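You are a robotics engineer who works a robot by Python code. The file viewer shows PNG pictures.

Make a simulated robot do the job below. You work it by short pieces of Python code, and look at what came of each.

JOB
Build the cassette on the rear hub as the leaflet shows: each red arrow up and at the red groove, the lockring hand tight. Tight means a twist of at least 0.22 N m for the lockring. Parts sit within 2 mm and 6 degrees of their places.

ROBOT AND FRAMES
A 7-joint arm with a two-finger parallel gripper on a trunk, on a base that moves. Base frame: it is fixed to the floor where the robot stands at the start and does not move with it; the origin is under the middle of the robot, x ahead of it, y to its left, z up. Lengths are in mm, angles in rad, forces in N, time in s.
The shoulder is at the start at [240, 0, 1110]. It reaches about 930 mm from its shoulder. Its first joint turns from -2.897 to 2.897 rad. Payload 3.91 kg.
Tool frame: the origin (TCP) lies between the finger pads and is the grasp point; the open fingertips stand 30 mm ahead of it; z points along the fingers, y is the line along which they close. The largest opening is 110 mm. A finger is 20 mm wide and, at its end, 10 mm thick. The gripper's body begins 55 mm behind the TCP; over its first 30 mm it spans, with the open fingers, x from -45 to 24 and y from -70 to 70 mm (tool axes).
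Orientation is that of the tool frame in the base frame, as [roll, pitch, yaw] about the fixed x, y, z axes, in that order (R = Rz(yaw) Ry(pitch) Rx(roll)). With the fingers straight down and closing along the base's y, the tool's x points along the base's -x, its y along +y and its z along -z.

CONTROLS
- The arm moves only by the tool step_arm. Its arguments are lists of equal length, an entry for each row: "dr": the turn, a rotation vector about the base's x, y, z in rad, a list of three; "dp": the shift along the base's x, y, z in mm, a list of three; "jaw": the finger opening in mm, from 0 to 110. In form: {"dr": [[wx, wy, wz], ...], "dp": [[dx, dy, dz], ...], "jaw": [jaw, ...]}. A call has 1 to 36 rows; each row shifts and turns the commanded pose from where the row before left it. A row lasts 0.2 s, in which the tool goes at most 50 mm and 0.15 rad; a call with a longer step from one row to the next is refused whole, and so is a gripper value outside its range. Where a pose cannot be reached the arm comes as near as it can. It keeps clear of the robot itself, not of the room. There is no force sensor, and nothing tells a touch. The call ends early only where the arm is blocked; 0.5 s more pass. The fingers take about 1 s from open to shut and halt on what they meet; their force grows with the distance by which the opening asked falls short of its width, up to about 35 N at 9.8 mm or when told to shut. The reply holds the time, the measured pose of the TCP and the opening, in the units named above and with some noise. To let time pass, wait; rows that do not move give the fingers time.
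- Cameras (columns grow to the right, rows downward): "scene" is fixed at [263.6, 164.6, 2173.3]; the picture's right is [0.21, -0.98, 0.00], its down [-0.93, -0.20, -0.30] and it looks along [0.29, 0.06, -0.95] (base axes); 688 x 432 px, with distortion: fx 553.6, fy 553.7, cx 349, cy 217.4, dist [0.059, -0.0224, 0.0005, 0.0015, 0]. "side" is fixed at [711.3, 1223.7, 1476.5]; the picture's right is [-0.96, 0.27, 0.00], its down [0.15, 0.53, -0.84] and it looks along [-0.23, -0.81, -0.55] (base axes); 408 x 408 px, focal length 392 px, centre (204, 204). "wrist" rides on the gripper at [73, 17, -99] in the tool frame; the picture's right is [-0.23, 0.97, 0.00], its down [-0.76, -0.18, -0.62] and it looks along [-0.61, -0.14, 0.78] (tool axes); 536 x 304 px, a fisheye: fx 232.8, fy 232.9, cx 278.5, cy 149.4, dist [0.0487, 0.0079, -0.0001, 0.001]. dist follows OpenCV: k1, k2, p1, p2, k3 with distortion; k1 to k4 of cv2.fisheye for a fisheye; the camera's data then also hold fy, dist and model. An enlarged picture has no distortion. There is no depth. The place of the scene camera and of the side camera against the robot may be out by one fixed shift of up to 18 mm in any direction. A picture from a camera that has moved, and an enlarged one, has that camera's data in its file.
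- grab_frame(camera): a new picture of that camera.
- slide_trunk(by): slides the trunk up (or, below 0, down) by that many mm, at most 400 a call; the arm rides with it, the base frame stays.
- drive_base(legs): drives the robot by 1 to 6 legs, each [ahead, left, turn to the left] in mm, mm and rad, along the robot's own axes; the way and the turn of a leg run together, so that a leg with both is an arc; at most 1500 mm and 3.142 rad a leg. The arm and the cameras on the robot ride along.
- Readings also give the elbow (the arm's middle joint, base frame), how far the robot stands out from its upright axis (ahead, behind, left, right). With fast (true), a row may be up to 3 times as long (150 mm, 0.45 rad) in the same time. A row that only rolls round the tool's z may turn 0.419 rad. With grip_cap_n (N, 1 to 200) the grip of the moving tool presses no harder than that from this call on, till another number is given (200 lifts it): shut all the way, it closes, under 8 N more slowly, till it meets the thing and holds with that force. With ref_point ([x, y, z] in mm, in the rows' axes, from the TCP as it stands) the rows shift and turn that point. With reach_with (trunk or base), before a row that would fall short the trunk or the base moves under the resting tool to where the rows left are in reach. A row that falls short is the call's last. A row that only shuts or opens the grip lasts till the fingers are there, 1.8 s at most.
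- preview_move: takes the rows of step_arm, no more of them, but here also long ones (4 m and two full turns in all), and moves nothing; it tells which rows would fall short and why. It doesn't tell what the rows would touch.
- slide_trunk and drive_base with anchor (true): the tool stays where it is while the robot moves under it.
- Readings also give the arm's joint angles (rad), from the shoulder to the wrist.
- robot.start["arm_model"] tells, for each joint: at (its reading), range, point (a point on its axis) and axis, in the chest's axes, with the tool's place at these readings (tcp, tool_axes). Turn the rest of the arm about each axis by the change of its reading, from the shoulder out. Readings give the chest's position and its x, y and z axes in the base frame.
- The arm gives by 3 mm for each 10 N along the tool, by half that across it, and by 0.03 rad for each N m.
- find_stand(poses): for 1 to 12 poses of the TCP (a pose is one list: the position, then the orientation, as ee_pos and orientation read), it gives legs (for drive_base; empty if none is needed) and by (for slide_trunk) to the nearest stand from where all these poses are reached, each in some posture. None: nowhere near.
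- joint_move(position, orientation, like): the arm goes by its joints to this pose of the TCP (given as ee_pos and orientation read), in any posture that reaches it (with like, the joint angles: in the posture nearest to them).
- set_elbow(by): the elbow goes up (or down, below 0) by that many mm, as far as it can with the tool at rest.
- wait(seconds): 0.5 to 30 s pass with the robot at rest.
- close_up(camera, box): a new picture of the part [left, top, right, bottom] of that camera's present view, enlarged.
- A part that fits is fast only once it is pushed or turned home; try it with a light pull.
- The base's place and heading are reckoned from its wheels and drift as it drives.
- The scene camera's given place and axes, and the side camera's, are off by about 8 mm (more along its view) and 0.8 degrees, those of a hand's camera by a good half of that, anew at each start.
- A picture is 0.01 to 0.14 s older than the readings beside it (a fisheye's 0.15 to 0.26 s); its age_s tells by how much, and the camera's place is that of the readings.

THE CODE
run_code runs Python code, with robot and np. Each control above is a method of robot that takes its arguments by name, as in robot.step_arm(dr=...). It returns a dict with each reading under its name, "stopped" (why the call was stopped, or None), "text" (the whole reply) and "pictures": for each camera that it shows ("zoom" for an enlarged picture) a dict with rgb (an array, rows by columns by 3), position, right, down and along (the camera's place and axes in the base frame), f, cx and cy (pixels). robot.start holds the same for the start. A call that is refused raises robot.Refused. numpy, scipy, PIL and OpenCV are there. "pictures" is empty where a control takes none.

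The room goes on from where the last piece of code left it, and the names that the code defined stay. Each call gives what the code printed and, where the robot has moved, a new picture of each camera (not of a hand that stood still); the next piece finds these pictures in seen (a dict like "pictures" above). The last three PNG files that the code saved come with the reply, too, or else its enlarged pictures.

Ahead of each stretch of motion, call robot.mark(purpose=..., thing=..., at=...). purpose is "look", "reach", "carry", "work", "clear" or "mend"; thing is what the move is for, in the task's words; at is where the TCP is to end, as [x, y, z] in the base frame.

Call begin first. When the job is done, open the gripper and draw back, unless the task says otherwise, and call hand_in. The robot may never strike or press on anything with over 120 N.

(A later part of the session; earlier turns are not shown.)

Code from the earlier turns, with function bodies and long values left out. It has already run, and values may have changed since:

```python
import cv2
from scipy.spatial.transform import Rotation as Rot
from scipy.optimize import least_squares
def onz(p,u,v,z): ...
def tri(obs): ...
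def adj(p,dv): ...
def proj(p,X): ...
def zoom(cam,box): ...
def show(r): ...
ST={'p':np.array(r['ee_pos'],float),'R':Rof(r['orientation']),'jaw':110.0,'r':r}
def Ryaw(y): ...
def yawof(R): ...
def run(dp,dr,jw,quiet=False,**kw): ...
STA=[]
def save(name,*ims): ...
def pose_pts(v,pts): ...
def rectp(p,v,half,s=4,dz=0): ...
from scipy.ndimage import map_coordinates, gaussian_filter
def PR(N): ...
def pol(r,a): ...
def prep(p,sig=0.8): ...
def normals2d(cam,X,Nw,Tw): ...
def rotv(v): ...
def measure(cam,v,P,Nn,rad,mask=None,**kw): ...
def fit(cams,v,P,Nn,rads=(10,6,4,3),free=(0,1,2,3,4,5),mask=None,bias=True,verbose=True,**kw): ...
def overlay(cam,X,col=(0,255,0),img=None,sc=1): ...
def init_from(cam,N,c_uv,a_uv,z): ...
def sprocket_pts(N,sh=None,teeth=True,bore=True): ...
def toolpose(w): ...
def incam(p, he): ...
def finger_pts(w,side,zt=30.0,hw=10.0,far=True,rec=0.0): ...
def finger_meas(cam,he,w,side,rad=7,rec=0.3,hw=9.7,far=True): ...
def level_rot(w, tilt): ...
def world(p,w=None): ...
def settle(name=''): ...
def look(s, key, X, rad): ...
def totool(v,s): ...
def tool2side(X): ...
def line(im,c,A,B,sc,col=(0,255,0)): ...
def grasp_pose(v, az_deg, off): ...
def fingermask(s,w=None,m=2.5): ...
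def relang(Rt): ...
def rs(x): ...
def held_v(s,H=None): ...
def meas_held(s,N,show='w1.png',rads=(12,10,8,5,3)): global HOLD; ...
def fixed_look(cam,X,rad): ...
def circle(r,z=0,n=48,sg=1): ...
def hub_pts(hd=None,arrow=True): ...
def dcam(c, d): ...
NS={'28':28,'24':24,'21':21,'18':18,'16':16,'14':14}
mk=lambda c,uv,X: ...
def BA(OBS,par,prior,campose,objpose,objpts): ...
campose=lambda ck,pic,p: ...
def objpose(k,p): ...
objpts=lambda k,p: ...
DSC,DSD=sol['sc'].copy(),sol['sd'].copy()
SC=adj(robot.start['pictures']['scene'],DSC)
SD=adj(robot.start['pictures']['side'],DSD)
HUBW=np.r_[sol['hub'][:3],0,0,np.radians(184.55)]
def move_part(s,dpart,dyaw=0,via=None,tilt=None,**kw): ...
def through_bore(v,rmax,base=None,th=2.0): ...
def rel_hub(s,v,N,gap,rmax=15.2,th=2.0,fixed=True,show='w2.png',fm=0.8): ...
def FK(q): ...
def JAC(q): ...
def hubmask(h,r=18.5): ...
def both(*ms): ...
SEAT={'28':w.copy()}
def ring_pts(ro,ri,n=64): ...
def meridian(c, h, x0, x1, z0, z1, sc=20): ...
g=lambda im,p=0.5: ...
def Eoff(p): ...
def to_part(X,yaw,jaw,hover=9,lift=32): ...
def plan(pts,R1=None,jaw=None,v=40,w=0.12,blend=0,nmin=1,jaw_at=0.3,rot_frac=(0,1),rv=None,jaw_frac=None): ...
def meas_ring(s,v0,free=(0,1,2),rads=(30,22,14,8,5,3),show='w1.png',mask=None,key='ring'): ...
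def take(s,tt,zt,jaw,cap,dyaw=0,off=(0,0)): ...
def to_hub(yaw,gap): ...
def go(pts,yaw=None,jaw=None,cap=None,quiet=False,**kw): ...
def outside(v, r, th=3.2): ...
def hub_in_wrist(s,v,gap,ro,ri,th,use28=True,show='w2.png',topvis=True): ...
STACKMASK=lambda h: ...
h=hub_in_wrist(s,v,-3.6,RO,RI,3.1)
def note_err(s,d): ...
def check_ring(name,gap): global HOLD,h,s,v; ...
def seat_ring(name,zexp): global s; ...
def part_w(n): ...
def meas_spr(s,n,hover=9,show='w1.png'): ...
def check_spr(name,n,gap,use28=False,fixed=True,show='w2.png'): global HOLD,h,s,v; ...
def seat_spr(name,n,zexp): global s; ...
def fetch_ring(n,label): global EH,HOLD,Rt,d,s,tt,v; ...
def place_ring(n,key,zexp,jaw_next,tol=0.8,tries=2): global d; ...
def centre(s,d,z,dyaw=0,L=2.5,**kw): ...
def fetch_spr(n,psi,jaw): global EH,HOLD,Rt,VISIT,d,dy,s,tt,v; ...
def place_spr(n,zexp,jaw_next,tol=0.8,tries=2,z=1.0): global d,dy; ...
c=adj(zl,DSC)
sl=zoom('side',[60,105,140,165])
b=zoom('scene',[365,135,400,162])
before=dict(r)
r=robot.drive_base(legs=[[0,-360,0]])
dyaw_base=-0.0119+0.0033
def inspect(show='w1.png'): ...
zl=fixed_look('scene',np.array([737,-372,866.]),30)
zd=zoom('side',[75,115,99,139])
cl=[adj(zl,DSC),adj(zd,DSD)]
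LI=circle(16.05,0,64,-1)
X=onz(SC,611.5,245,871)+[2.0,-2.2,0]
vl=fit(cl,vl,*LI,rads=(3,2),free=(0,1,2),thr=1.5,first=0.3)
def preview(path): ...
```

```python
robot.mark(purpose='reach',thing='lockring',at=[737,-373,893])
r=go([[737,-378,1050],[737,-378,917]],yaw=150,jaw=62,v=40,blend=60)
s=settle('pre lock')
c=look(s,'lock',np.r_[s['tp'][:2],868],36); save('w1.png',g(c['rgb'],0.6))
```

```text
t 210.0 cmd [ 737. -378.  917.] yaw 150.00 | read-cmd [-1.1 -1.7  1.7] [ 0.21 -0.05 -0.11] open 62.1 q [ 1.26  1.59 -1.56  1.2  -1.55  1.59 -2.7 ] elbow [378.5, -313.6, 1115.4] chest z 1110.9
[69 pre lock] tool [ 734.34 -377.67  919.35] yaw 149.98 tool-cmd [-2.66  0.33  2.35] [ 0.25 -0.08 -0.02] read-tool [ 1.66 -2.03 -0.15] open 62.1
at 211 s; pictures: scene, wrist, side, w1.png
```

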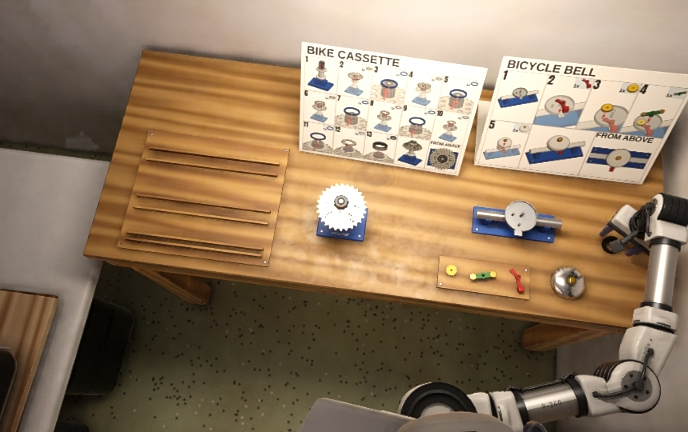

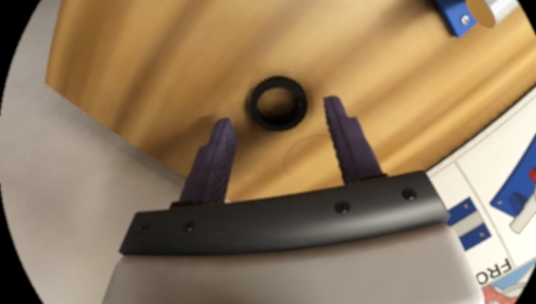

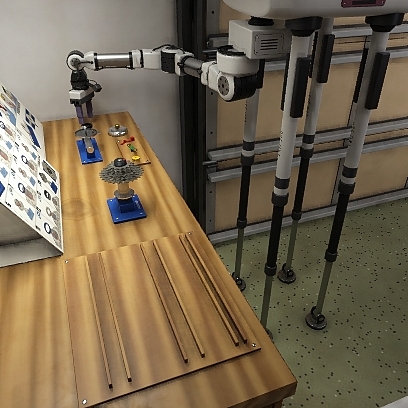

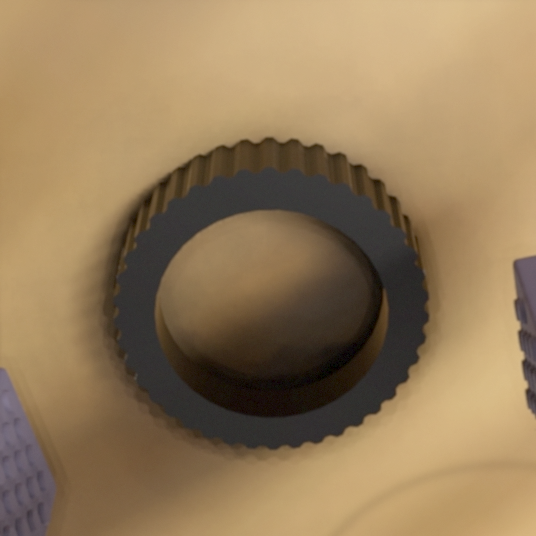

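```python
def prepg(c,p=0.5,sig=1.2):
    c['_f']=np.stack([gaussian_filter(255*(c['rgb'][...,k]/255.)**p,sig) for k in range(3)],-1); return c
# bore radius from the scene camera
cc=prepg(dict(cl[0]),sig=0.8); ok,E,n=measure(cc,vl,*LI,3,thr=1.5,first=0.3)
f=least_squares(lambda x:((proj(cc,circle(x[2],0,64)[0][ok]+[x[0],x[1],vl[2]])-E[ok])*n[ok]).sum(1),[vl[0],vl[1],16.05],loss='cauchy',f_scale=0.3); print('bore',f.x)
LRI=16.05
def lock_pts(ro=21.5,amp=0.55,n=40,ri=None):
    P=[];Nn=[]
    for k in range(n):
        for u,rr,sl in ((0,ro,0),(0.25,ro-amp/2,1),(0.5,ro-amp,0),(0.75,ro-amp/2,-1)):
            a=(k+u)*2*np.pi/n; P.append(pol(rr,a)); nn=pol(1,a)+sl*0.45*pol(1,a+np.pi/2); Nn.append(nn/np.linalg.norm(nn))
    A,B=circle(LRI if ri is None else ri,0,80,-1); return np.vstack([P,A]),np.vstack([Nn,B])
c=look(s,'lock',np.r_[s['tp'][:2],868],27); prepg(c)
v=np.r_[onz(c,*proj(c,np.r_[s['tp'][:2],868])[0],870),0,0,0]
cq=world(STA[-1]['z']['lock'])
v[:3]=onz(c,272,290,871)
v=fit([c],v,*circle(LRI,0,80,-1),rads=(30,20,12,8),free=(0,1),thr=1.5,first=0.3,bias=False)
v=fit([c],v,*circle(LRI,0,80,-1),rads=(8,5,4),free=(0,1,2),thr=1.5,first=0.3,bias=False)
print(totool(v,s)[0])
im=rectp(c,v,25,18); save('w1.png',g(im,0.5),g(overlay(c,pose_pts(v,lock_pts()[0])),0.6))
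```

```text
bore [ 737.19 -373.3    16.06]
  fit [ 735.64 -378.18  871.  ] [0. 0. 0.] n 81 med 0.28 in1px 0.99 bias [0.]
  fit [ 735.71 -378.25  870.81] [0. 0. 0.] n 81 med 0.23 in1px 0.95 bias [0.]
[-1.53 -0.04 48.54]
at 211 s; pictures: w1.png
```

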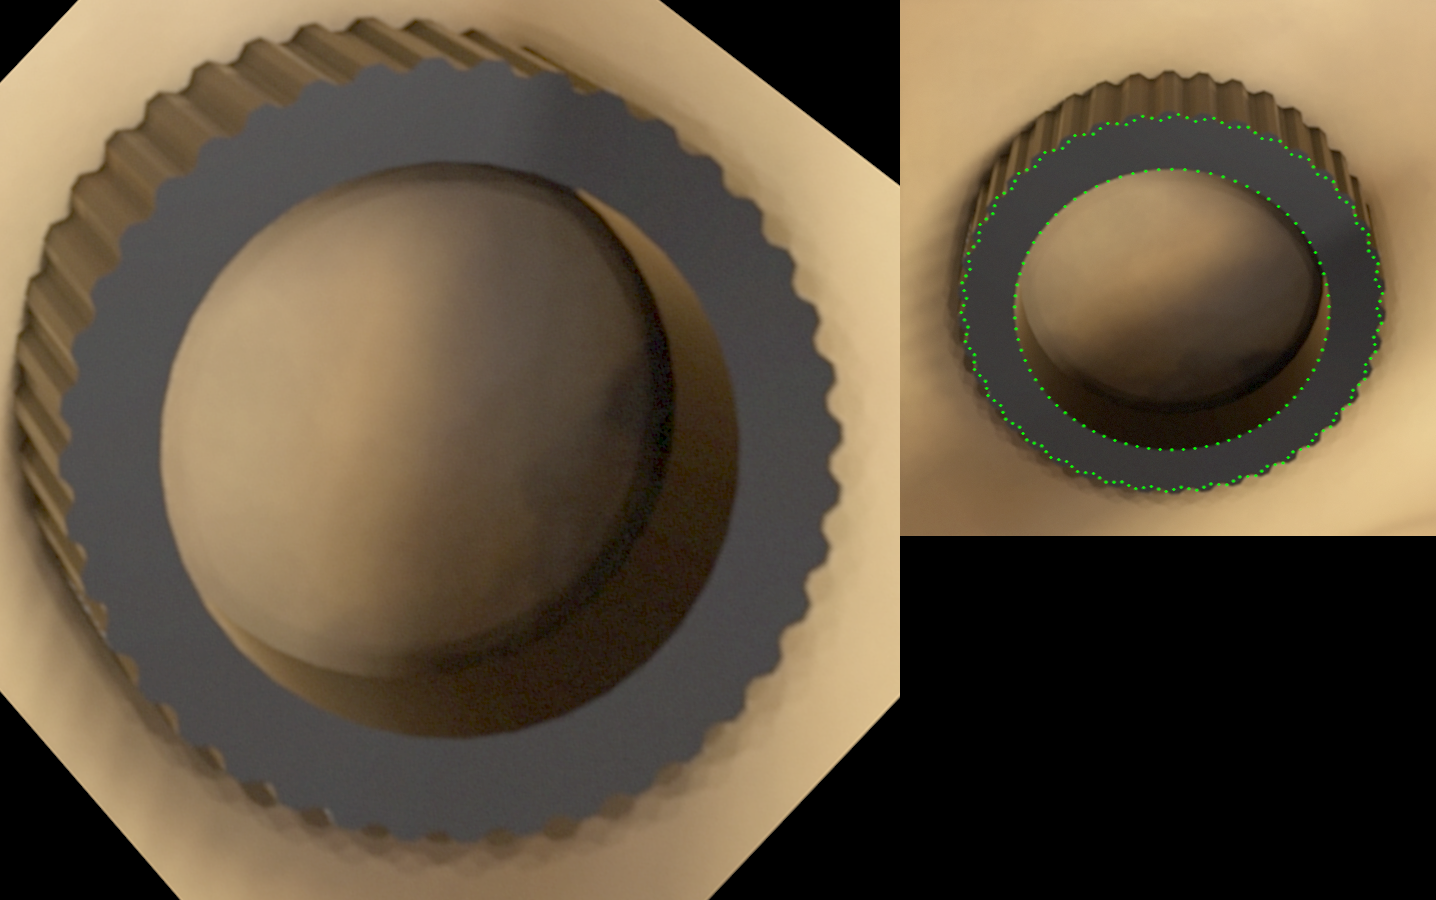

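```python
LP=lock_pts(21.7,0.7)
def fit_lock(c,v,mask=None,free=(0,1,2,3,4,5),verbose=True):
    best=None
    for ph in np.arange(0,9,1.5):
        w=v.copy(); w[5]+=np.radians(ph); ok,E,n=measure(c,w,*LP,5,mask,thr=1.5,first=0.3); ok[160:]=False
        e=np.median(np.abs(((proj(c,pose_pts(w,LP[0][ok]))-E[ok])*n[ok]).sum(1)))
        if best is None or e<best[0]: best=(e,w)
    return fit([c],best[1],*LP,rads=(5,4,3),free=free,mask=mask,thr=1.5,first=0.3,verbose=verbose)
v=fit_lock(c,v); tt,Rt=totool(v,s); print(tt,relang(Rt))
if abs(tt[2]-48.5)<1:
    r=take(s,tt,22.3,0,18); HOLD=(np.array([0,0,22.5]),Rt); print(r['opening'])
    if 41<r['opening']<44:
        robot.mark(purpose='carry',thing='lockring',at=[656,281,1056])
        p0=ST['p'].copy(); tgt=np.array([656.5,277,1016+22.5+10+15])
        r=go([p0+[0,0,150],[700,-100,1085],np.r_[tgt[:2],1082],tgt],yaw=235,v=42,blend=[70,60,14],rot_frac=(0.3,0.95))
        s=settle('hub lock')
```

```text
fit [ 735.49 -378.03  871.42] [-0.14  0.11  2.32] n 240 med 0.31 in1px 0.92 bias [0.58]
[-1.23  0.04 47.93] [   0.43   -0.04 -147.66]
t 213.7 cmd [ 738.12 -378.46  891.37] yaw 150.00 | read-cmd [-1.22 -1.04  2.13] [ 0.21 -0.05 -0.11] open 43.1 q [ 1.26  1.56 -1.58  1.19 -1.58  1.55 -2.7 ] elbow [380.9, -315.3, 1104.6] chest z 1110.9
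43.1
t 218.8 cmd [ 656.5  277.  1063.5] yaw 235.00 | read-cmd [ 0.3 -2.7  1.5] [ 0.15  0.21 -0.42] open 43.1 q [ 0.35  1.83 -1.38  1.75 -1.27  1.71 -2.66] elbow [576.1, -74.6, 1210.8] chest z 1111.5
[70 hub lock] tool [ 657.31  274.41 1065.21] yaw 234.57 tool-cmd [ 0.81 -2.59  1.71] [ 0.19  0.25 -0.43] read-tool [-0.41 -0.01 -0.11] open 43.1
at 219 s; pictures: scene, wrist, side
```

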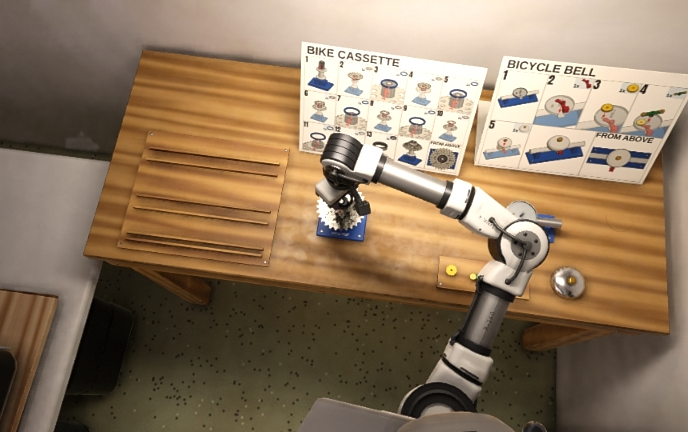

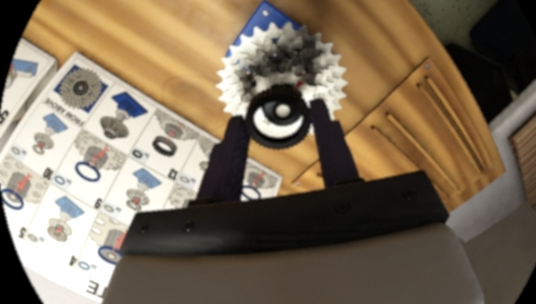

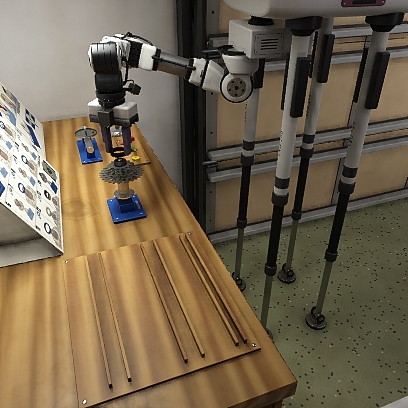

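```python
v=held_v(s); c=prepg(look(s,'lock',v[:3],27)); mk=fingermask(s,m=1.2)
v=fit([c],v,*circle(LRI,0,80,-1),rads=(24,16,10,6),free=(0,1),thr=1.5,first=0.3,bias=False,verbose=False)
v=fit_lock(c,v,mask=mk); tt,Rt=totool(v,s); HOLD=(tt,Rt); print('held',tt,relang(Rt))
c2=look(s,'stack',v[:3]-[0,0,55],70)
s['sd']=fixed_look('side',HUBW[:3]+[0,0,8],42); cs=adj(s['sd'],DSD)
save('w1.png',g(overlay(c,pose_pts(v,LP[0])),0.6),c2); save('w2.png',cv2.resize(g(cs['rgb'],0.6),None,fx=2,fy=2,interpolation=cv2.INTER_CUBIC))
```

```text
fit [ 656.69  273.94 1042.12] [ 0.23  0.12 87.15] n 194 med 0.19 in1px 0.9 bias [0.45]
held [ 0.74  0.11 23.1 ] [   0.08   -0.11 -147.42]
at 219 s; pictures: w1.png, w2.png
```

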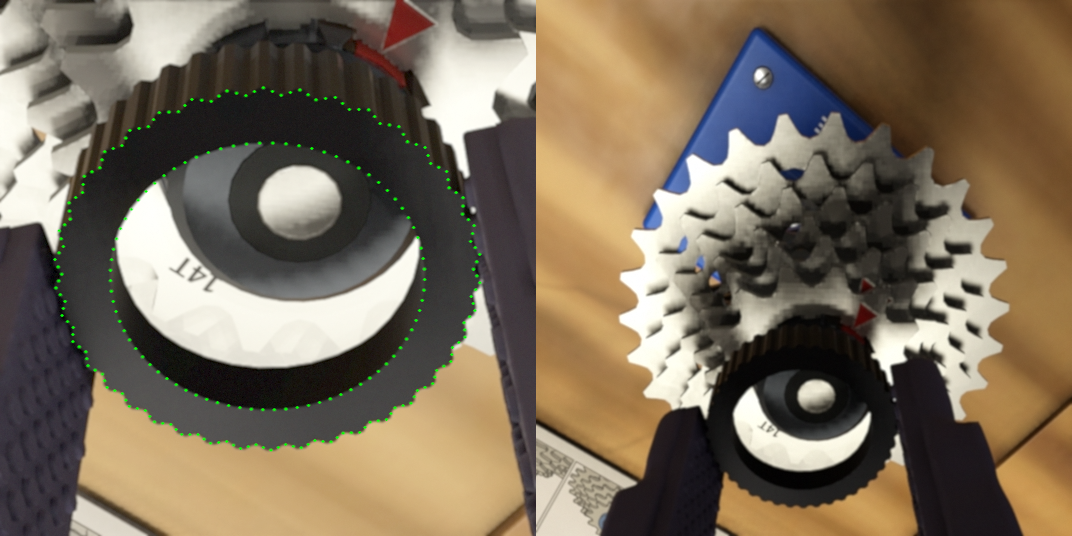

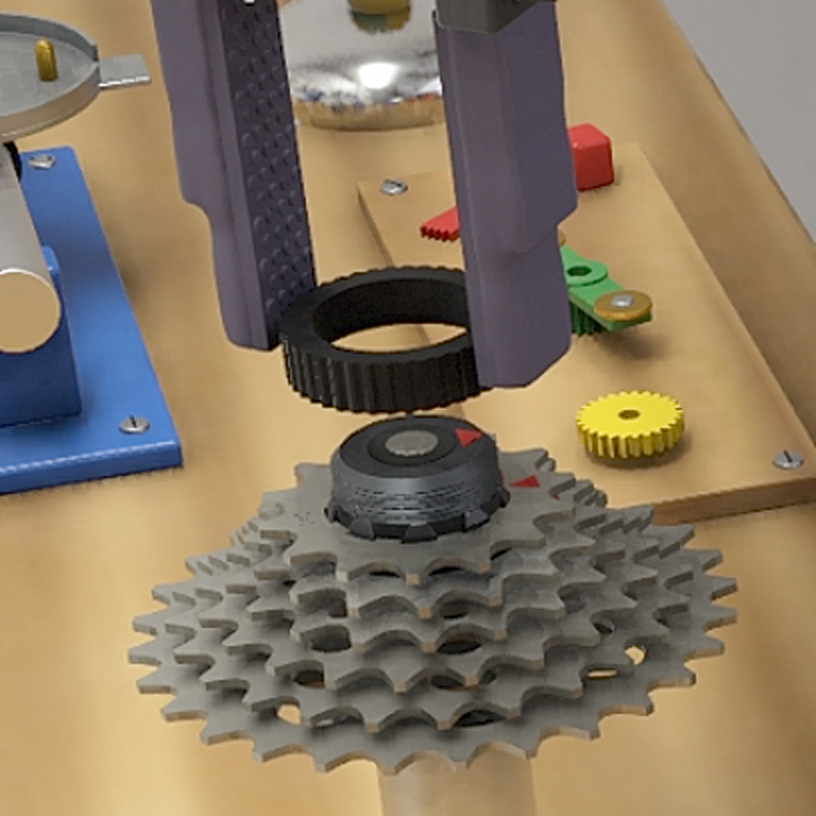

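```python
REL28=SEAT['28f'][:3]-HUBW[:3]
def stackmask(h):
    ms=[outside(np.r_[h[:2],h[2]-36.8+5*j,0,0,0],PR(N)+2.3,2.0) for j,N in ((1,24),(2,21),(3,18))]
    return both(*ms)
def check_lock(name,dguess,new=True,ring_at=None,show=True,side=True):
    global s,v,h,HOLD
    if new: s=settle(name)
    v=held_v(s) if ring_at is None else np.array(ring_at,float)
    c=prepg(look(s,'lock',v[:3],27)); fm=fingermask(s,m=1.2)
    v=fit([c],v,*circle(LRI,0,80,-1),rads=(16,10,6),free=(0,1),thr=1.5,first=0.3,bias=False,verbose=False,mask=fm)
    v=fit([c],v,*circle(LRI,0,80,-1),rads=(8,6),free=(0,1,2),thr=1.5,first=0.3,bias=False,verbose=False,mask=fm)
    v=fit_lock(c,v,mask=fm); tt,Rt=totool(v,s); HOLD=(tt,Rt); ra=relang(Rt); print('ring in tool',tt,ra[:2],'knurl phase in hand %.2f'%(ra[2]%9))
    h=np.r_[v[:3]-dguess,0,0,HUBW[5]]
    c2=look(s,'28',h[:3]+REL28,66); mk=both(fingermask(s,m=2),outside(v,23,10),outside(np.r_[v[:2],v[2]-5,v[3:]],23,0),stackmask(h)); P=sprocket_pts(28,bore=False)
    w=np.r_[h[:3]+REL28,0,0,SEAT['28f'][5]]
    w=fit([c2],w,*P,rads=(20,14,10,8),free=(0,1,2,5),mask=mk,verbose=False); h[:3]=w[:3]-REL28; mk=both(fingermask(s,m=2),outside(v,23,10),stackmask(h))
    w=fit([c2],w,*P,rads=(5,3),mask=mk); h[:3]=w[:3]-REL28; s['w28']=w; s['v']=v.copy()
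    d=v[:3]-h[:3]; yawcam=np.degrees(w[5]-SEAT['28f'][5])
    print('ring-hub by 28T',d,'| ring tilt vs 28T',np.degrees(v[3:5]-w[3:5]),'| knurl phase on hub %.2f'%((np.degrees(v[5])-yawcam)%9),'| true tool yaw - cmd %.2f'%((yawof(s['R'])-yawcam-yawof(ST['R'])+180)%360-180))
    cb=dict(c); prepg(cb,0.6); mb=through_bore(v,LRI-0.6,fm,min(10,max(d[2],0.1)))
    h2=fit([cb],h,*hub_pts(),rads=(8,5,4),free=(0,1),mask=mb,bias=False,thr=2,first=0.6,verbose=False); d2=v[:3]-h2[:3]; print('ring-hub by top',d2)
    X=pose_pts(v,LP[0]); im=overlay(c,X[fm(c,proj(c,X),X)],img=g(c['rgb'],0.6)); X=pose_pts(h2,hub_pts()[0]); im=overlay(c,X[mb(c,proj(c,X),X)],img=im,col=(255,255,0))
    X=pose_pts(w,P[0]); ims=[im,overlay(c2,X[mk(c2,proj(c2,X),X)])]
    if side:
        s['sd']=fixed_look('side',HUBW[:3]+[0,0,d[2]/2-6],34); cs=adj(s['sd'],DSD); W=np.r_[HUBW[:3]+d2,v[3:]]
        im=cv2.resize(g(cs['rgb'],0.55),(536,536),interpolation=cv2.INTER_CUBIC)
        im=overlay(cs,pose_pts(W,circle(LRI,0,40)[0]),img=im,sc=536/408); X=pose_pts(W,circle(21.4,-10,40)[0]); im=overlay(cs,X[X[:,1]>W[1]],img=im,sc=536/408,col=(255,0,0)); ims.append(im)
    if show: save('w1.png',*ims)
    return (d+d2)/2
d=check_lock('hub lock',np.array([2,-2,26.]),new=False)
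```

```text
fit [ 656.75  273.96 1041.98] [ 0.23  0.14 87.11] n 189 med 0.19 in1px 0.91 bias [0.44]
ring in tool [ 0.69  0.06 23.23] [ 0.07 -0.1 ] knurl phase in hand 5.54
  fit [654.78 276.24 985.77] [  1.69  -2.14 183.87] n 46 med 0.46 in1px 0.67 bias [-0.09]
ring-hub by 28T [ 1.82 -2.68 19.36] | ring tilt vs 28T [-1.46  2.28] | knurl phase on hub 6.90 | true tool yaw - cmd 0.35
ring-hub by top [ 1.45 -3.16 19.36]
at 219 s; pictures: w1.png
```

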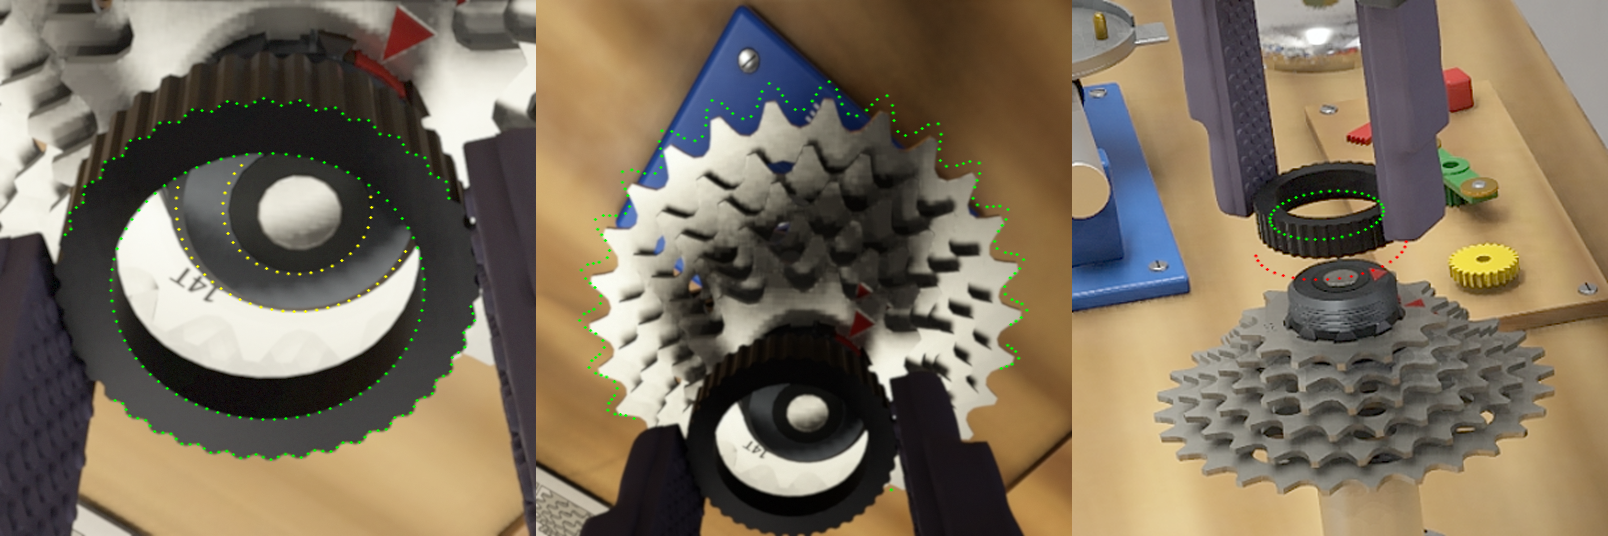

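```python
c=world(s['z']['lock']); dg=v[:3]-onz(c,300,211,v[2]-26); print(dg)
d=check_lock('hub lock',dg,new=False)
```

```text
[-1.15 -6.07 26.  ]
  fit [ 656.71  273.95 1042.1 ] [ 0.26  0.12 87.14] n 192 med 0.18 in1px 0.9 bias [0.47]
ring in tool [ 0.72  0.09 23.11] [ 0.06 -0.13] knurl phase in hand 5.57
  fit [657.13 279.04 980.8 ] [  0.14  -0.21 184.33] n 153 med 0.17 in1px 0.95 bias [-1.13]
ring-hub by 28T [-0.57 -5.5  24.45] | ring tilt vs 28T [0.12 0.33] | knurl phase on hub 6.46 | true tool yaw - cmd -0.10
ring-hub by top [-0.47 -5.49 24.45]
at 219 s; pictures: w1.png
```

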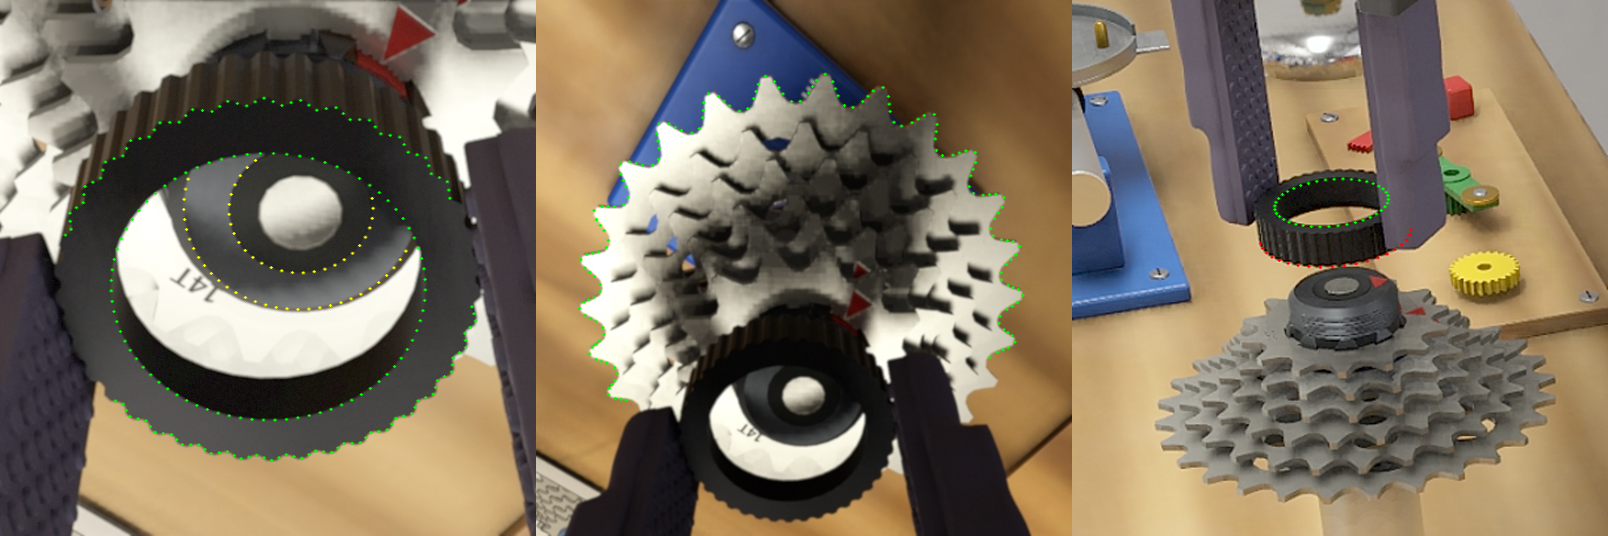

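```python
r=move_part(s,[-d[0],-d[1],10.0-d[2]],8,via=[0,0,7],v=6,blend=3)
d=check_lock('lock on',np.array([0,0,10.]))
```

```text
t 220.7 cmd [ 656.94  282.56 1049.05] yaw 243.00 | read-cmd [1.26 0.44 0.35] [ 0.1   0.44 -0.11] open 43.1 q [ 0.33  1.8  -1.39  1.75 -1.3   1.7  -2.79] elbow [582.5, -68.3, 1197.8] chest z 1111.5
[71 lock on] tool [ 658.09  282.94 1051.24] yaw 242.99 tool-cmd [1.15 0.38 2.2 ] [ 0.12  0.33 -0.01] read-tool [ 0.21 -0.04 -1.84] open 43.1
  fit [ 657.58  282.45 1028.  ] [ 0.24  0.16 95.56] n 196 med 0.19 in1px 0.95 bias [0.45]
ring in tool [ 0.64  0.09 23.25] [ 0.09 -0.18] knurl phase in hand 5.58
  fit [657.7  279.96 981.18] [  0.13  -0.17 184.48] n 155 med 0.18 in1px 0.97 bias [-1.17]
ring-hub by 28T [-0.27  2.08  9.97] | ring tilt vs 28T [0.11 0.33] | knurl phase on hub 5.74 | true tool yaw - cmd 0.17
ring-hub by top [-0.16  2.22  9.97]
at 221 s; pictures: scene, wrist, side, w1.png
```

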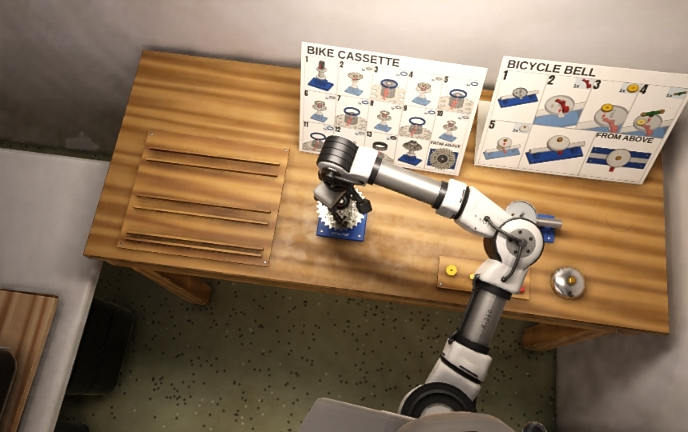

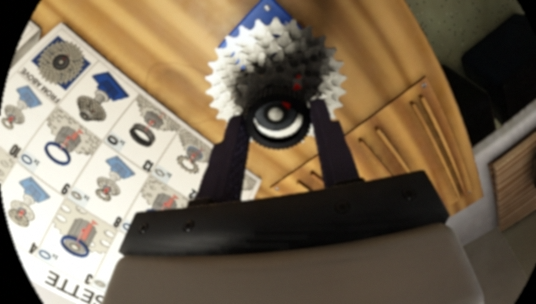

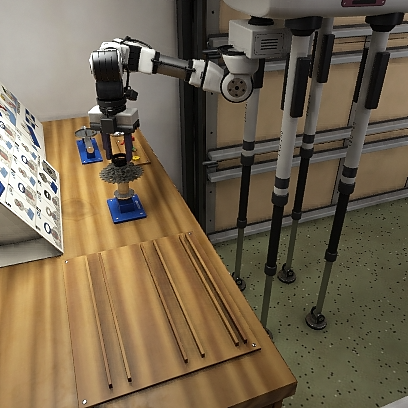

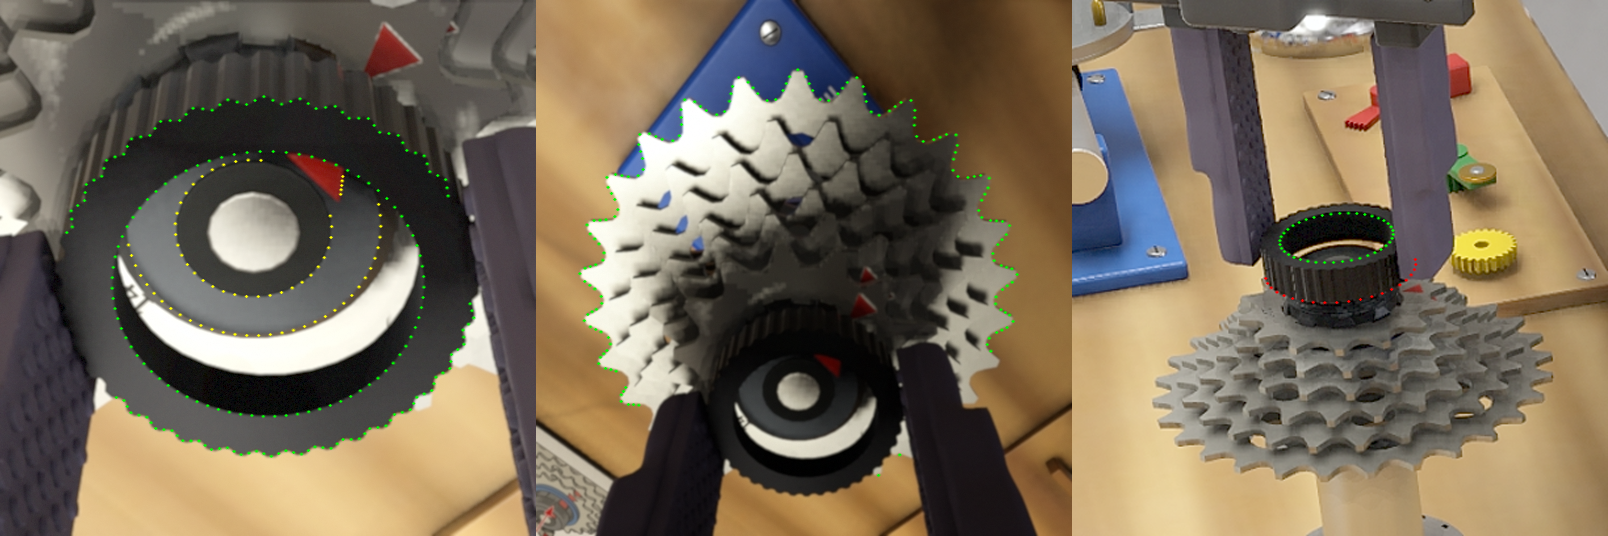

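```python
r=move_part(s,[0.15,-1.7,-4.0],0,via=[0,0,3.3],v=2.5,blend=0.8)
d=check_lock('lock on2',np.array([0,0,6.]))
```

```text
t 221.9 cmd [ 657.09  280.86 1045.05] yaw 243.00 | read-cmd [ 0.21 -0.36  0.85] [ 0.07  0.39 -0.23] open 43.1 q [ 0.34  1.8  -1.4   1.76 -1.31  1.7  -2.79] elbow [579.2, -65.3, 1194.6] chest z 1111.5
[72 lock on2] tool [ 656.39  281.94 1047.93] yaw 242.89 tool-cmd [-0.7   1.08  2.89] [ 0.11  0.32 -0.11] read-tool [ 0.71 -1.44 -1.93] open 43.1
  fit [ 655.94  281.49 1024.57] [ 0.22  0.15 95.45] n 198 med 0.17 in1px 0.94 bias [0.51]
ring in tool [ 0.58  0.06 23.37] [ 0.1  -0.18] knurl phase in hand 5.56
  fit [656.67 280.11 981.38] [  0.11  -0.16 184.37] n 159 med 0.16 in1px 0.97 bias [-1.14]
ring-hub by 28T [-0.88  0.97  6.33] | ring tilt vs 28T [0.11 0.32] | knurl phase on hub 5.74 | true tool yaw - cmd 0.17
ring-hub by top [-0.8   1.09  6.33]
at 222 s; pictures: scene, wrist, side, w1.png
```

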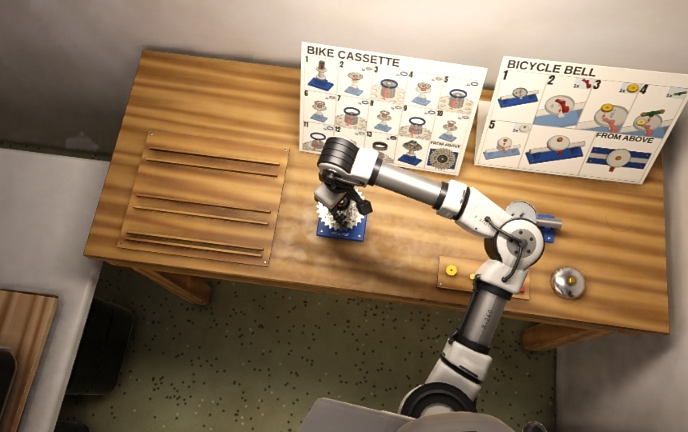

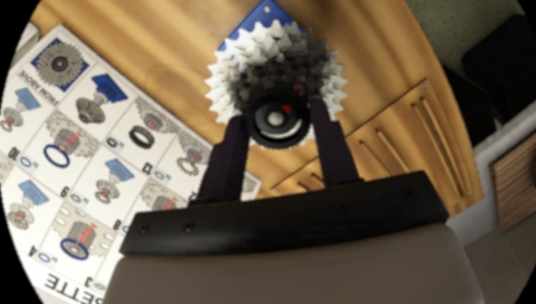

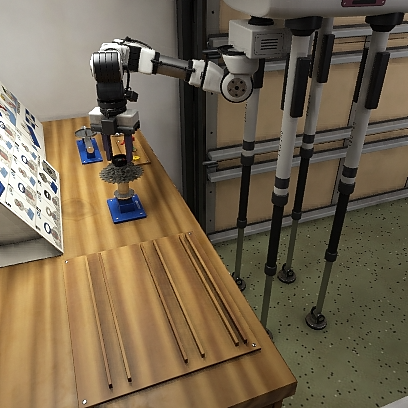

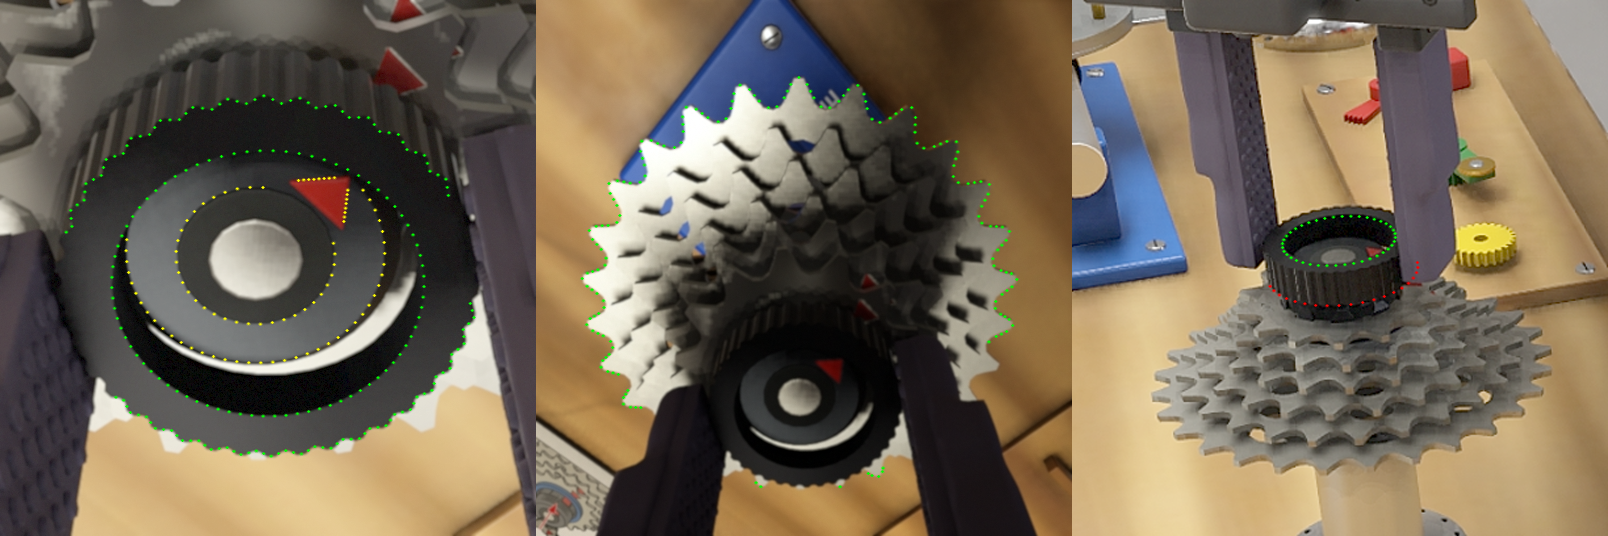

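```python
CMDZ=[(ST['p'][2],d[2])]
r=move_part(s,[0.8,-0.9,-3.5],0,via=[0,0,3.0],v=2.5,blend=0.5)
d=check_lock('lock on3',np.array([0,0,4.]))
```

```text
t 223.2 cmd [ 657.89  279.96 1041.55] yaw 243.00 | read-cmd [1.31 0.44 2.15] [ 0.17  0.21 -0.11] open 43.1 q [ 0.34  1.79 -1.4   1.77 -1.31  1.69 -2.79] elbow [580.1, -71.5, 1197.8] chest z 1111.6
[73 lock on3] tool [ 657.3   281.84 1042.64] yaw 242.89 tool-cmd [-0.59  1.88  1.1 ] [ 0.16  0.26 -0.11] read-tool [ 1.9  -1.44  1.06] open 43.1
  fit [ 657.02  281.73 1018.94] [ 0.02 -0.13 94.96] n 194 med 0.12 in1px 0.96 bias [0.57]
ring in tool [ 0.23  0.07 23.71] [ 0.41 -0.05] knurl phase in hand 5.07
  fit [656.77 281.24 979.55] [  0.15  -0.12 184.4 ] n 173 med 0.17 in1px 0.98 bias [-1.07]
ring-hub by 28T [0.1  0.08 2.54] | ring tilt vs 28T [-0.13 -0.  ] | knurl phase on hub 5.22 | true tool yaw - cmd 0.15
ring-hub by top [0.13 0.17 2.54]
at 224 s; pictures: scene, wrist, side, w1.png
```

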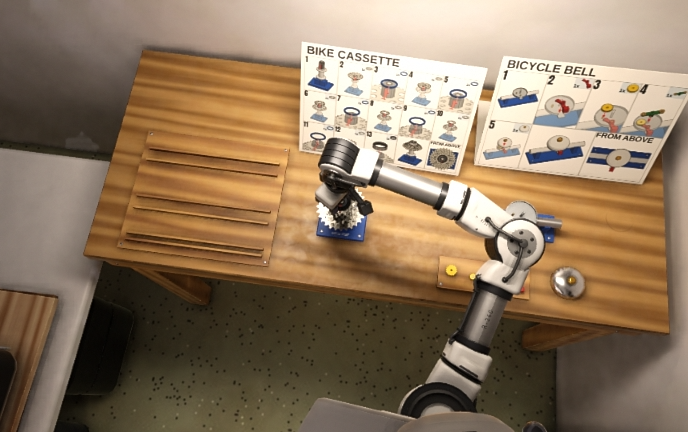

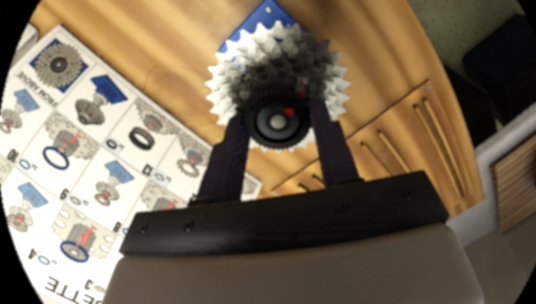

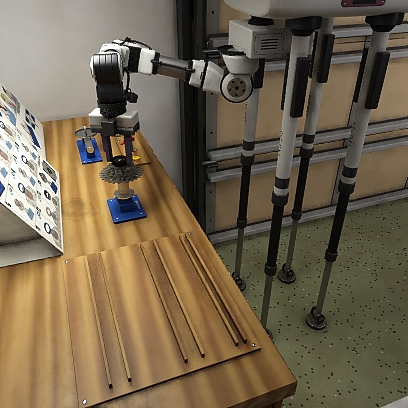

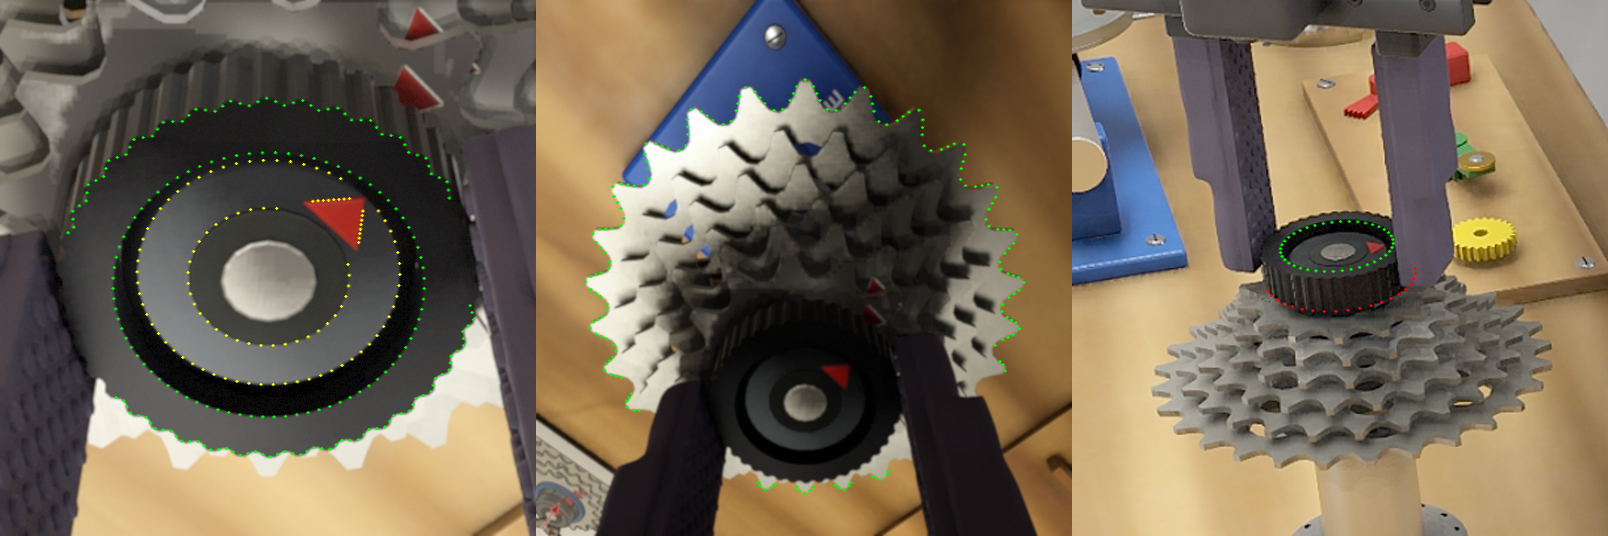

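```python
def roll(deg,step=0.3,jaw=None,**kw):
    a=np.radians(deg); n=1
    while True:
        k=np.arange(n)+0.5; wt=np.minimum(1,np.minimum(k,n-k)/min(2.0,n/2)); wt/=wt.sum()
        if wt.max()*abs(a)<=step: break
        n+=1
    return run(np.zeros((n,3)),wt[:,None]*np.array([0,0,a]),np.full(n,ST['jaw'] if jaw is None else jaw),**kw)
TURN=[(0,d[2])]
robot.mark(purpose='work',thing='lockring',at=ST['p'].round().tolist())
r=roll(-160)
d=check_lock('turn1a',np.array([0,0,2.]))
```

```text
t 226.5 cmd [ 657.89  279.96 1041.55] yaw 83.00 | read-cmd [ 0.91 -0.06  1.65] [ 0.31 -0.3  -0.44] open 43.1 q [ 0.36  1.91 -1.49  1.78 -1.23  1.57 -0.02] elbow [569.3, -72.1, 1235.0] chest z 1112.3
[74 turn1a] tool [ 657.26  280.76 1043.65] yaw 82.65 tool-cmd [-0.63  0.81  2.1 ] [ 0.26 -0.29 -0.35] read-tool [ 1.54 -0.86 -0.45] open 43.1
  fit [ 657.55  281.26 1020.31] [  0.12  -0.15 295.21] n 197 med 0.23 in1px 0.93 bias [0.54]
ring in tool [ 0.41  0.12 23.34] [ 0.13 -0.15] knurl phase in hand 5.56
  fit [657.4  280.82 981.07] [ -0.13   0.01 184.42] n 183 med 0.16 in1px 1.0 bias [-1.16]
ring-hub by 28T [0.   0.03 2.38] | ring tilt vs 28T [ 0.25 -0.16] | knurl phase on hub 7.45 | true tool yaw - cmd -0.11
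ring-hub by top [-0.06 -0.04  2.38]
at 227 s; pictures: scene, wrist, side, w1.png
```

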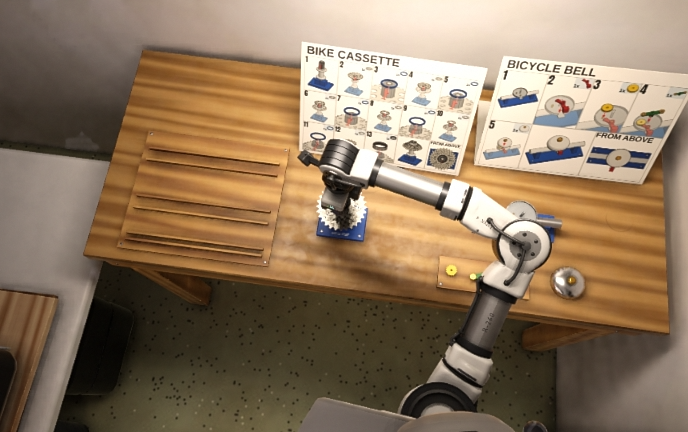

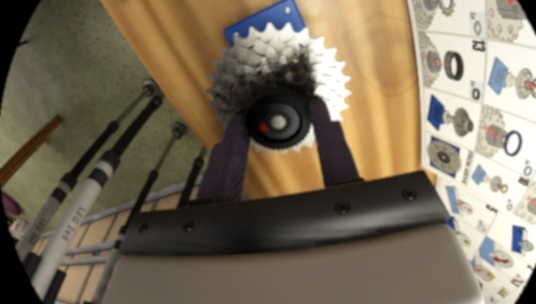

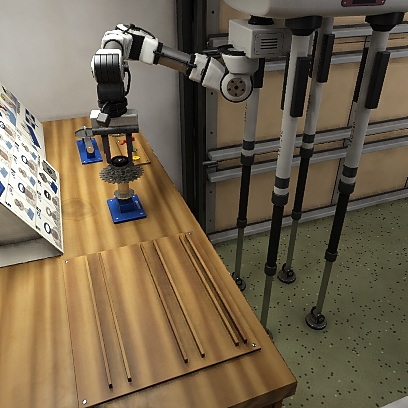

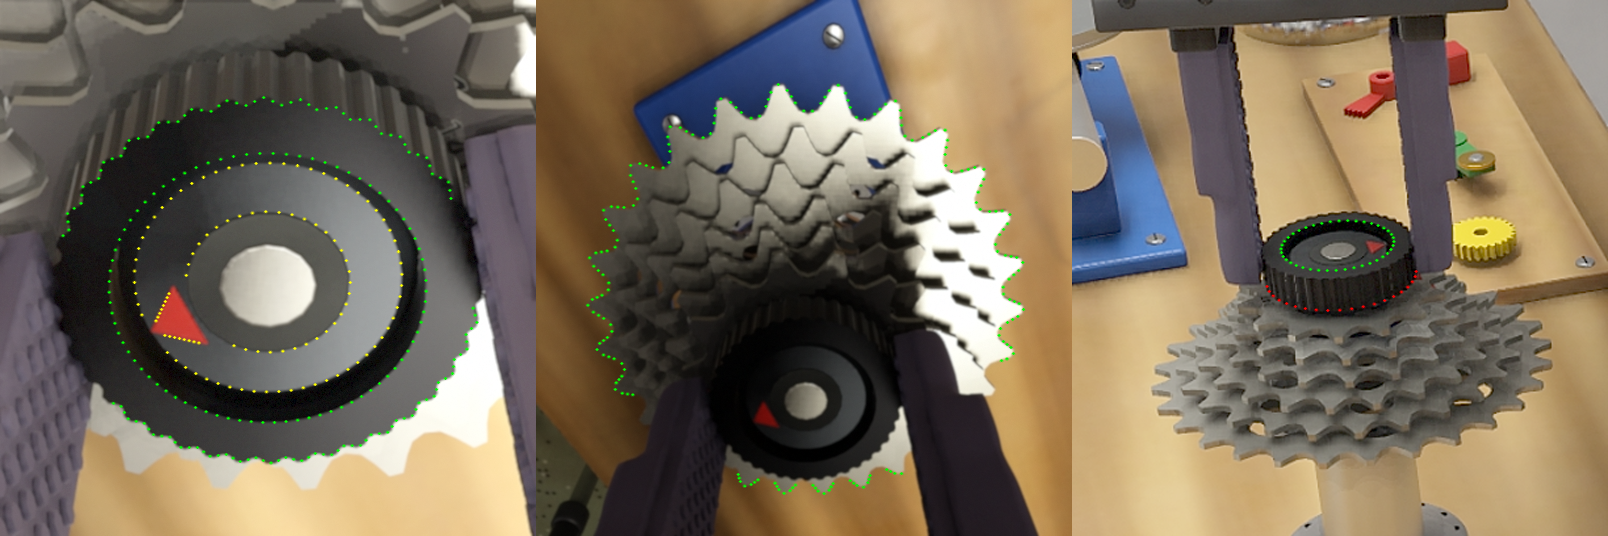

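```python
def ring_height(s):
    # hand camera: hub top and ring share one axis
    c=prepg(world(s['z']['lock'])); fm=fingermask(s,m=1.2); v=s['v']; w=s['w28']; h=np.r_[w[:3]-REL28,0,0,HUBW[5]]
    cb=prepg(world(s['z']['lock']),0.6); mb=through_bore(v,LRI-0.6,fm,max(v[2]-h[2],0.1))
    h=fit([cb],h,*hub_pts(),rads=(6,4),free=(0,1),mask=mb,bias=False,thr=2,first=0.6,verbose=False)
    o=c['position']; t=((h[:2]-o[:2])@(v[:2]-o[:2]))/((v[:2]-o[:2])@(v[:2]-o[:2])); zw=o[2]+t*(v[2]-o[2])-h[2]
    cs=prepg(adj(s['sd'],DSD),0.55,0.8); sT=dict(s); sT['tp']=s['tp']+HUBW[:3]-h[:3]; fs=fingermask(sT,m=1.5)
    P,N_=circle(21.4,0,120); k=P[:,1]<-4; A,B=circle(21.4,-10,120); k2=A[:,1]>4
    Pm=np.vstack([P[k],A[k2]]); Nm=np.vstack([N_[k],B[k2]])
    W=fit([cs],np.r_[HUBW[:2],HUBW[2]+zw,0,0,0],Pm,Nm,rads=(3,2.5),free=(2,),mask=fs,first=0.8,verbose=False,bias=False)
    print('HEIGHT wrist %.2f side %.2f'%(zw,W[2]-HUBW[2])); return zw
ring_height(STA[73]);ring_height(STA[74])
r=roll(-160)
d=check_lock('turn1b',np.array([0,0,2.])); ring_height(s)
```

```text
HEIGHT wrist 2.88 side 2.90
HEIGHT wrist 2.47 side 2.43
t 229.8 cmd [ 657.89  279.96 1041.55] yaw 283.00 | read-cmd [ 0.81 -0.26  1.65] [-0.09  0.13 -0.29] open 43.1 q [ 0.36  1.93 -1.5   1.77 -1.21  1.57  2.76] elbow [567.7, -67.5, 1240.8] chest z 1111.2
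[75 turn1b] tool [ 657.28  280.21 1043.35] yaw 282.69 tool-cmd [-0.61  0.26  1.8 ] [-0.11  0.1  -0.31] read-tool [ 1.52 -0.51 -0.15] open 43.1
  fit [ 657.23  279.77 1019.93] [ -0.07   0.08 135.57] n 195 med 0.12 in1px 0.98 bias [0.42]
ring in tool [ 0.38  0.09 23.42] [ 0.04 -0.04] knurl phase in hand 5.88
  fit [657.   279.46 981.16] [  0.18  -0.03 184.37] n 171 med 0.15 in1px 1.0 bias [-1.1]
ring-hub by 28T [ 0.08 -0.09  1.92] | ring tilt vs 28T [-0.25  0.11] | knurl phase on hub 0.85 | true tool yaw - cmd -0.03
ring-hub by top [ 0.03 -0.    1.92]
HEIGHT wrist 1.92 side 1.99
at 230 s; pictures: scene, wrist, side, w1.png
```

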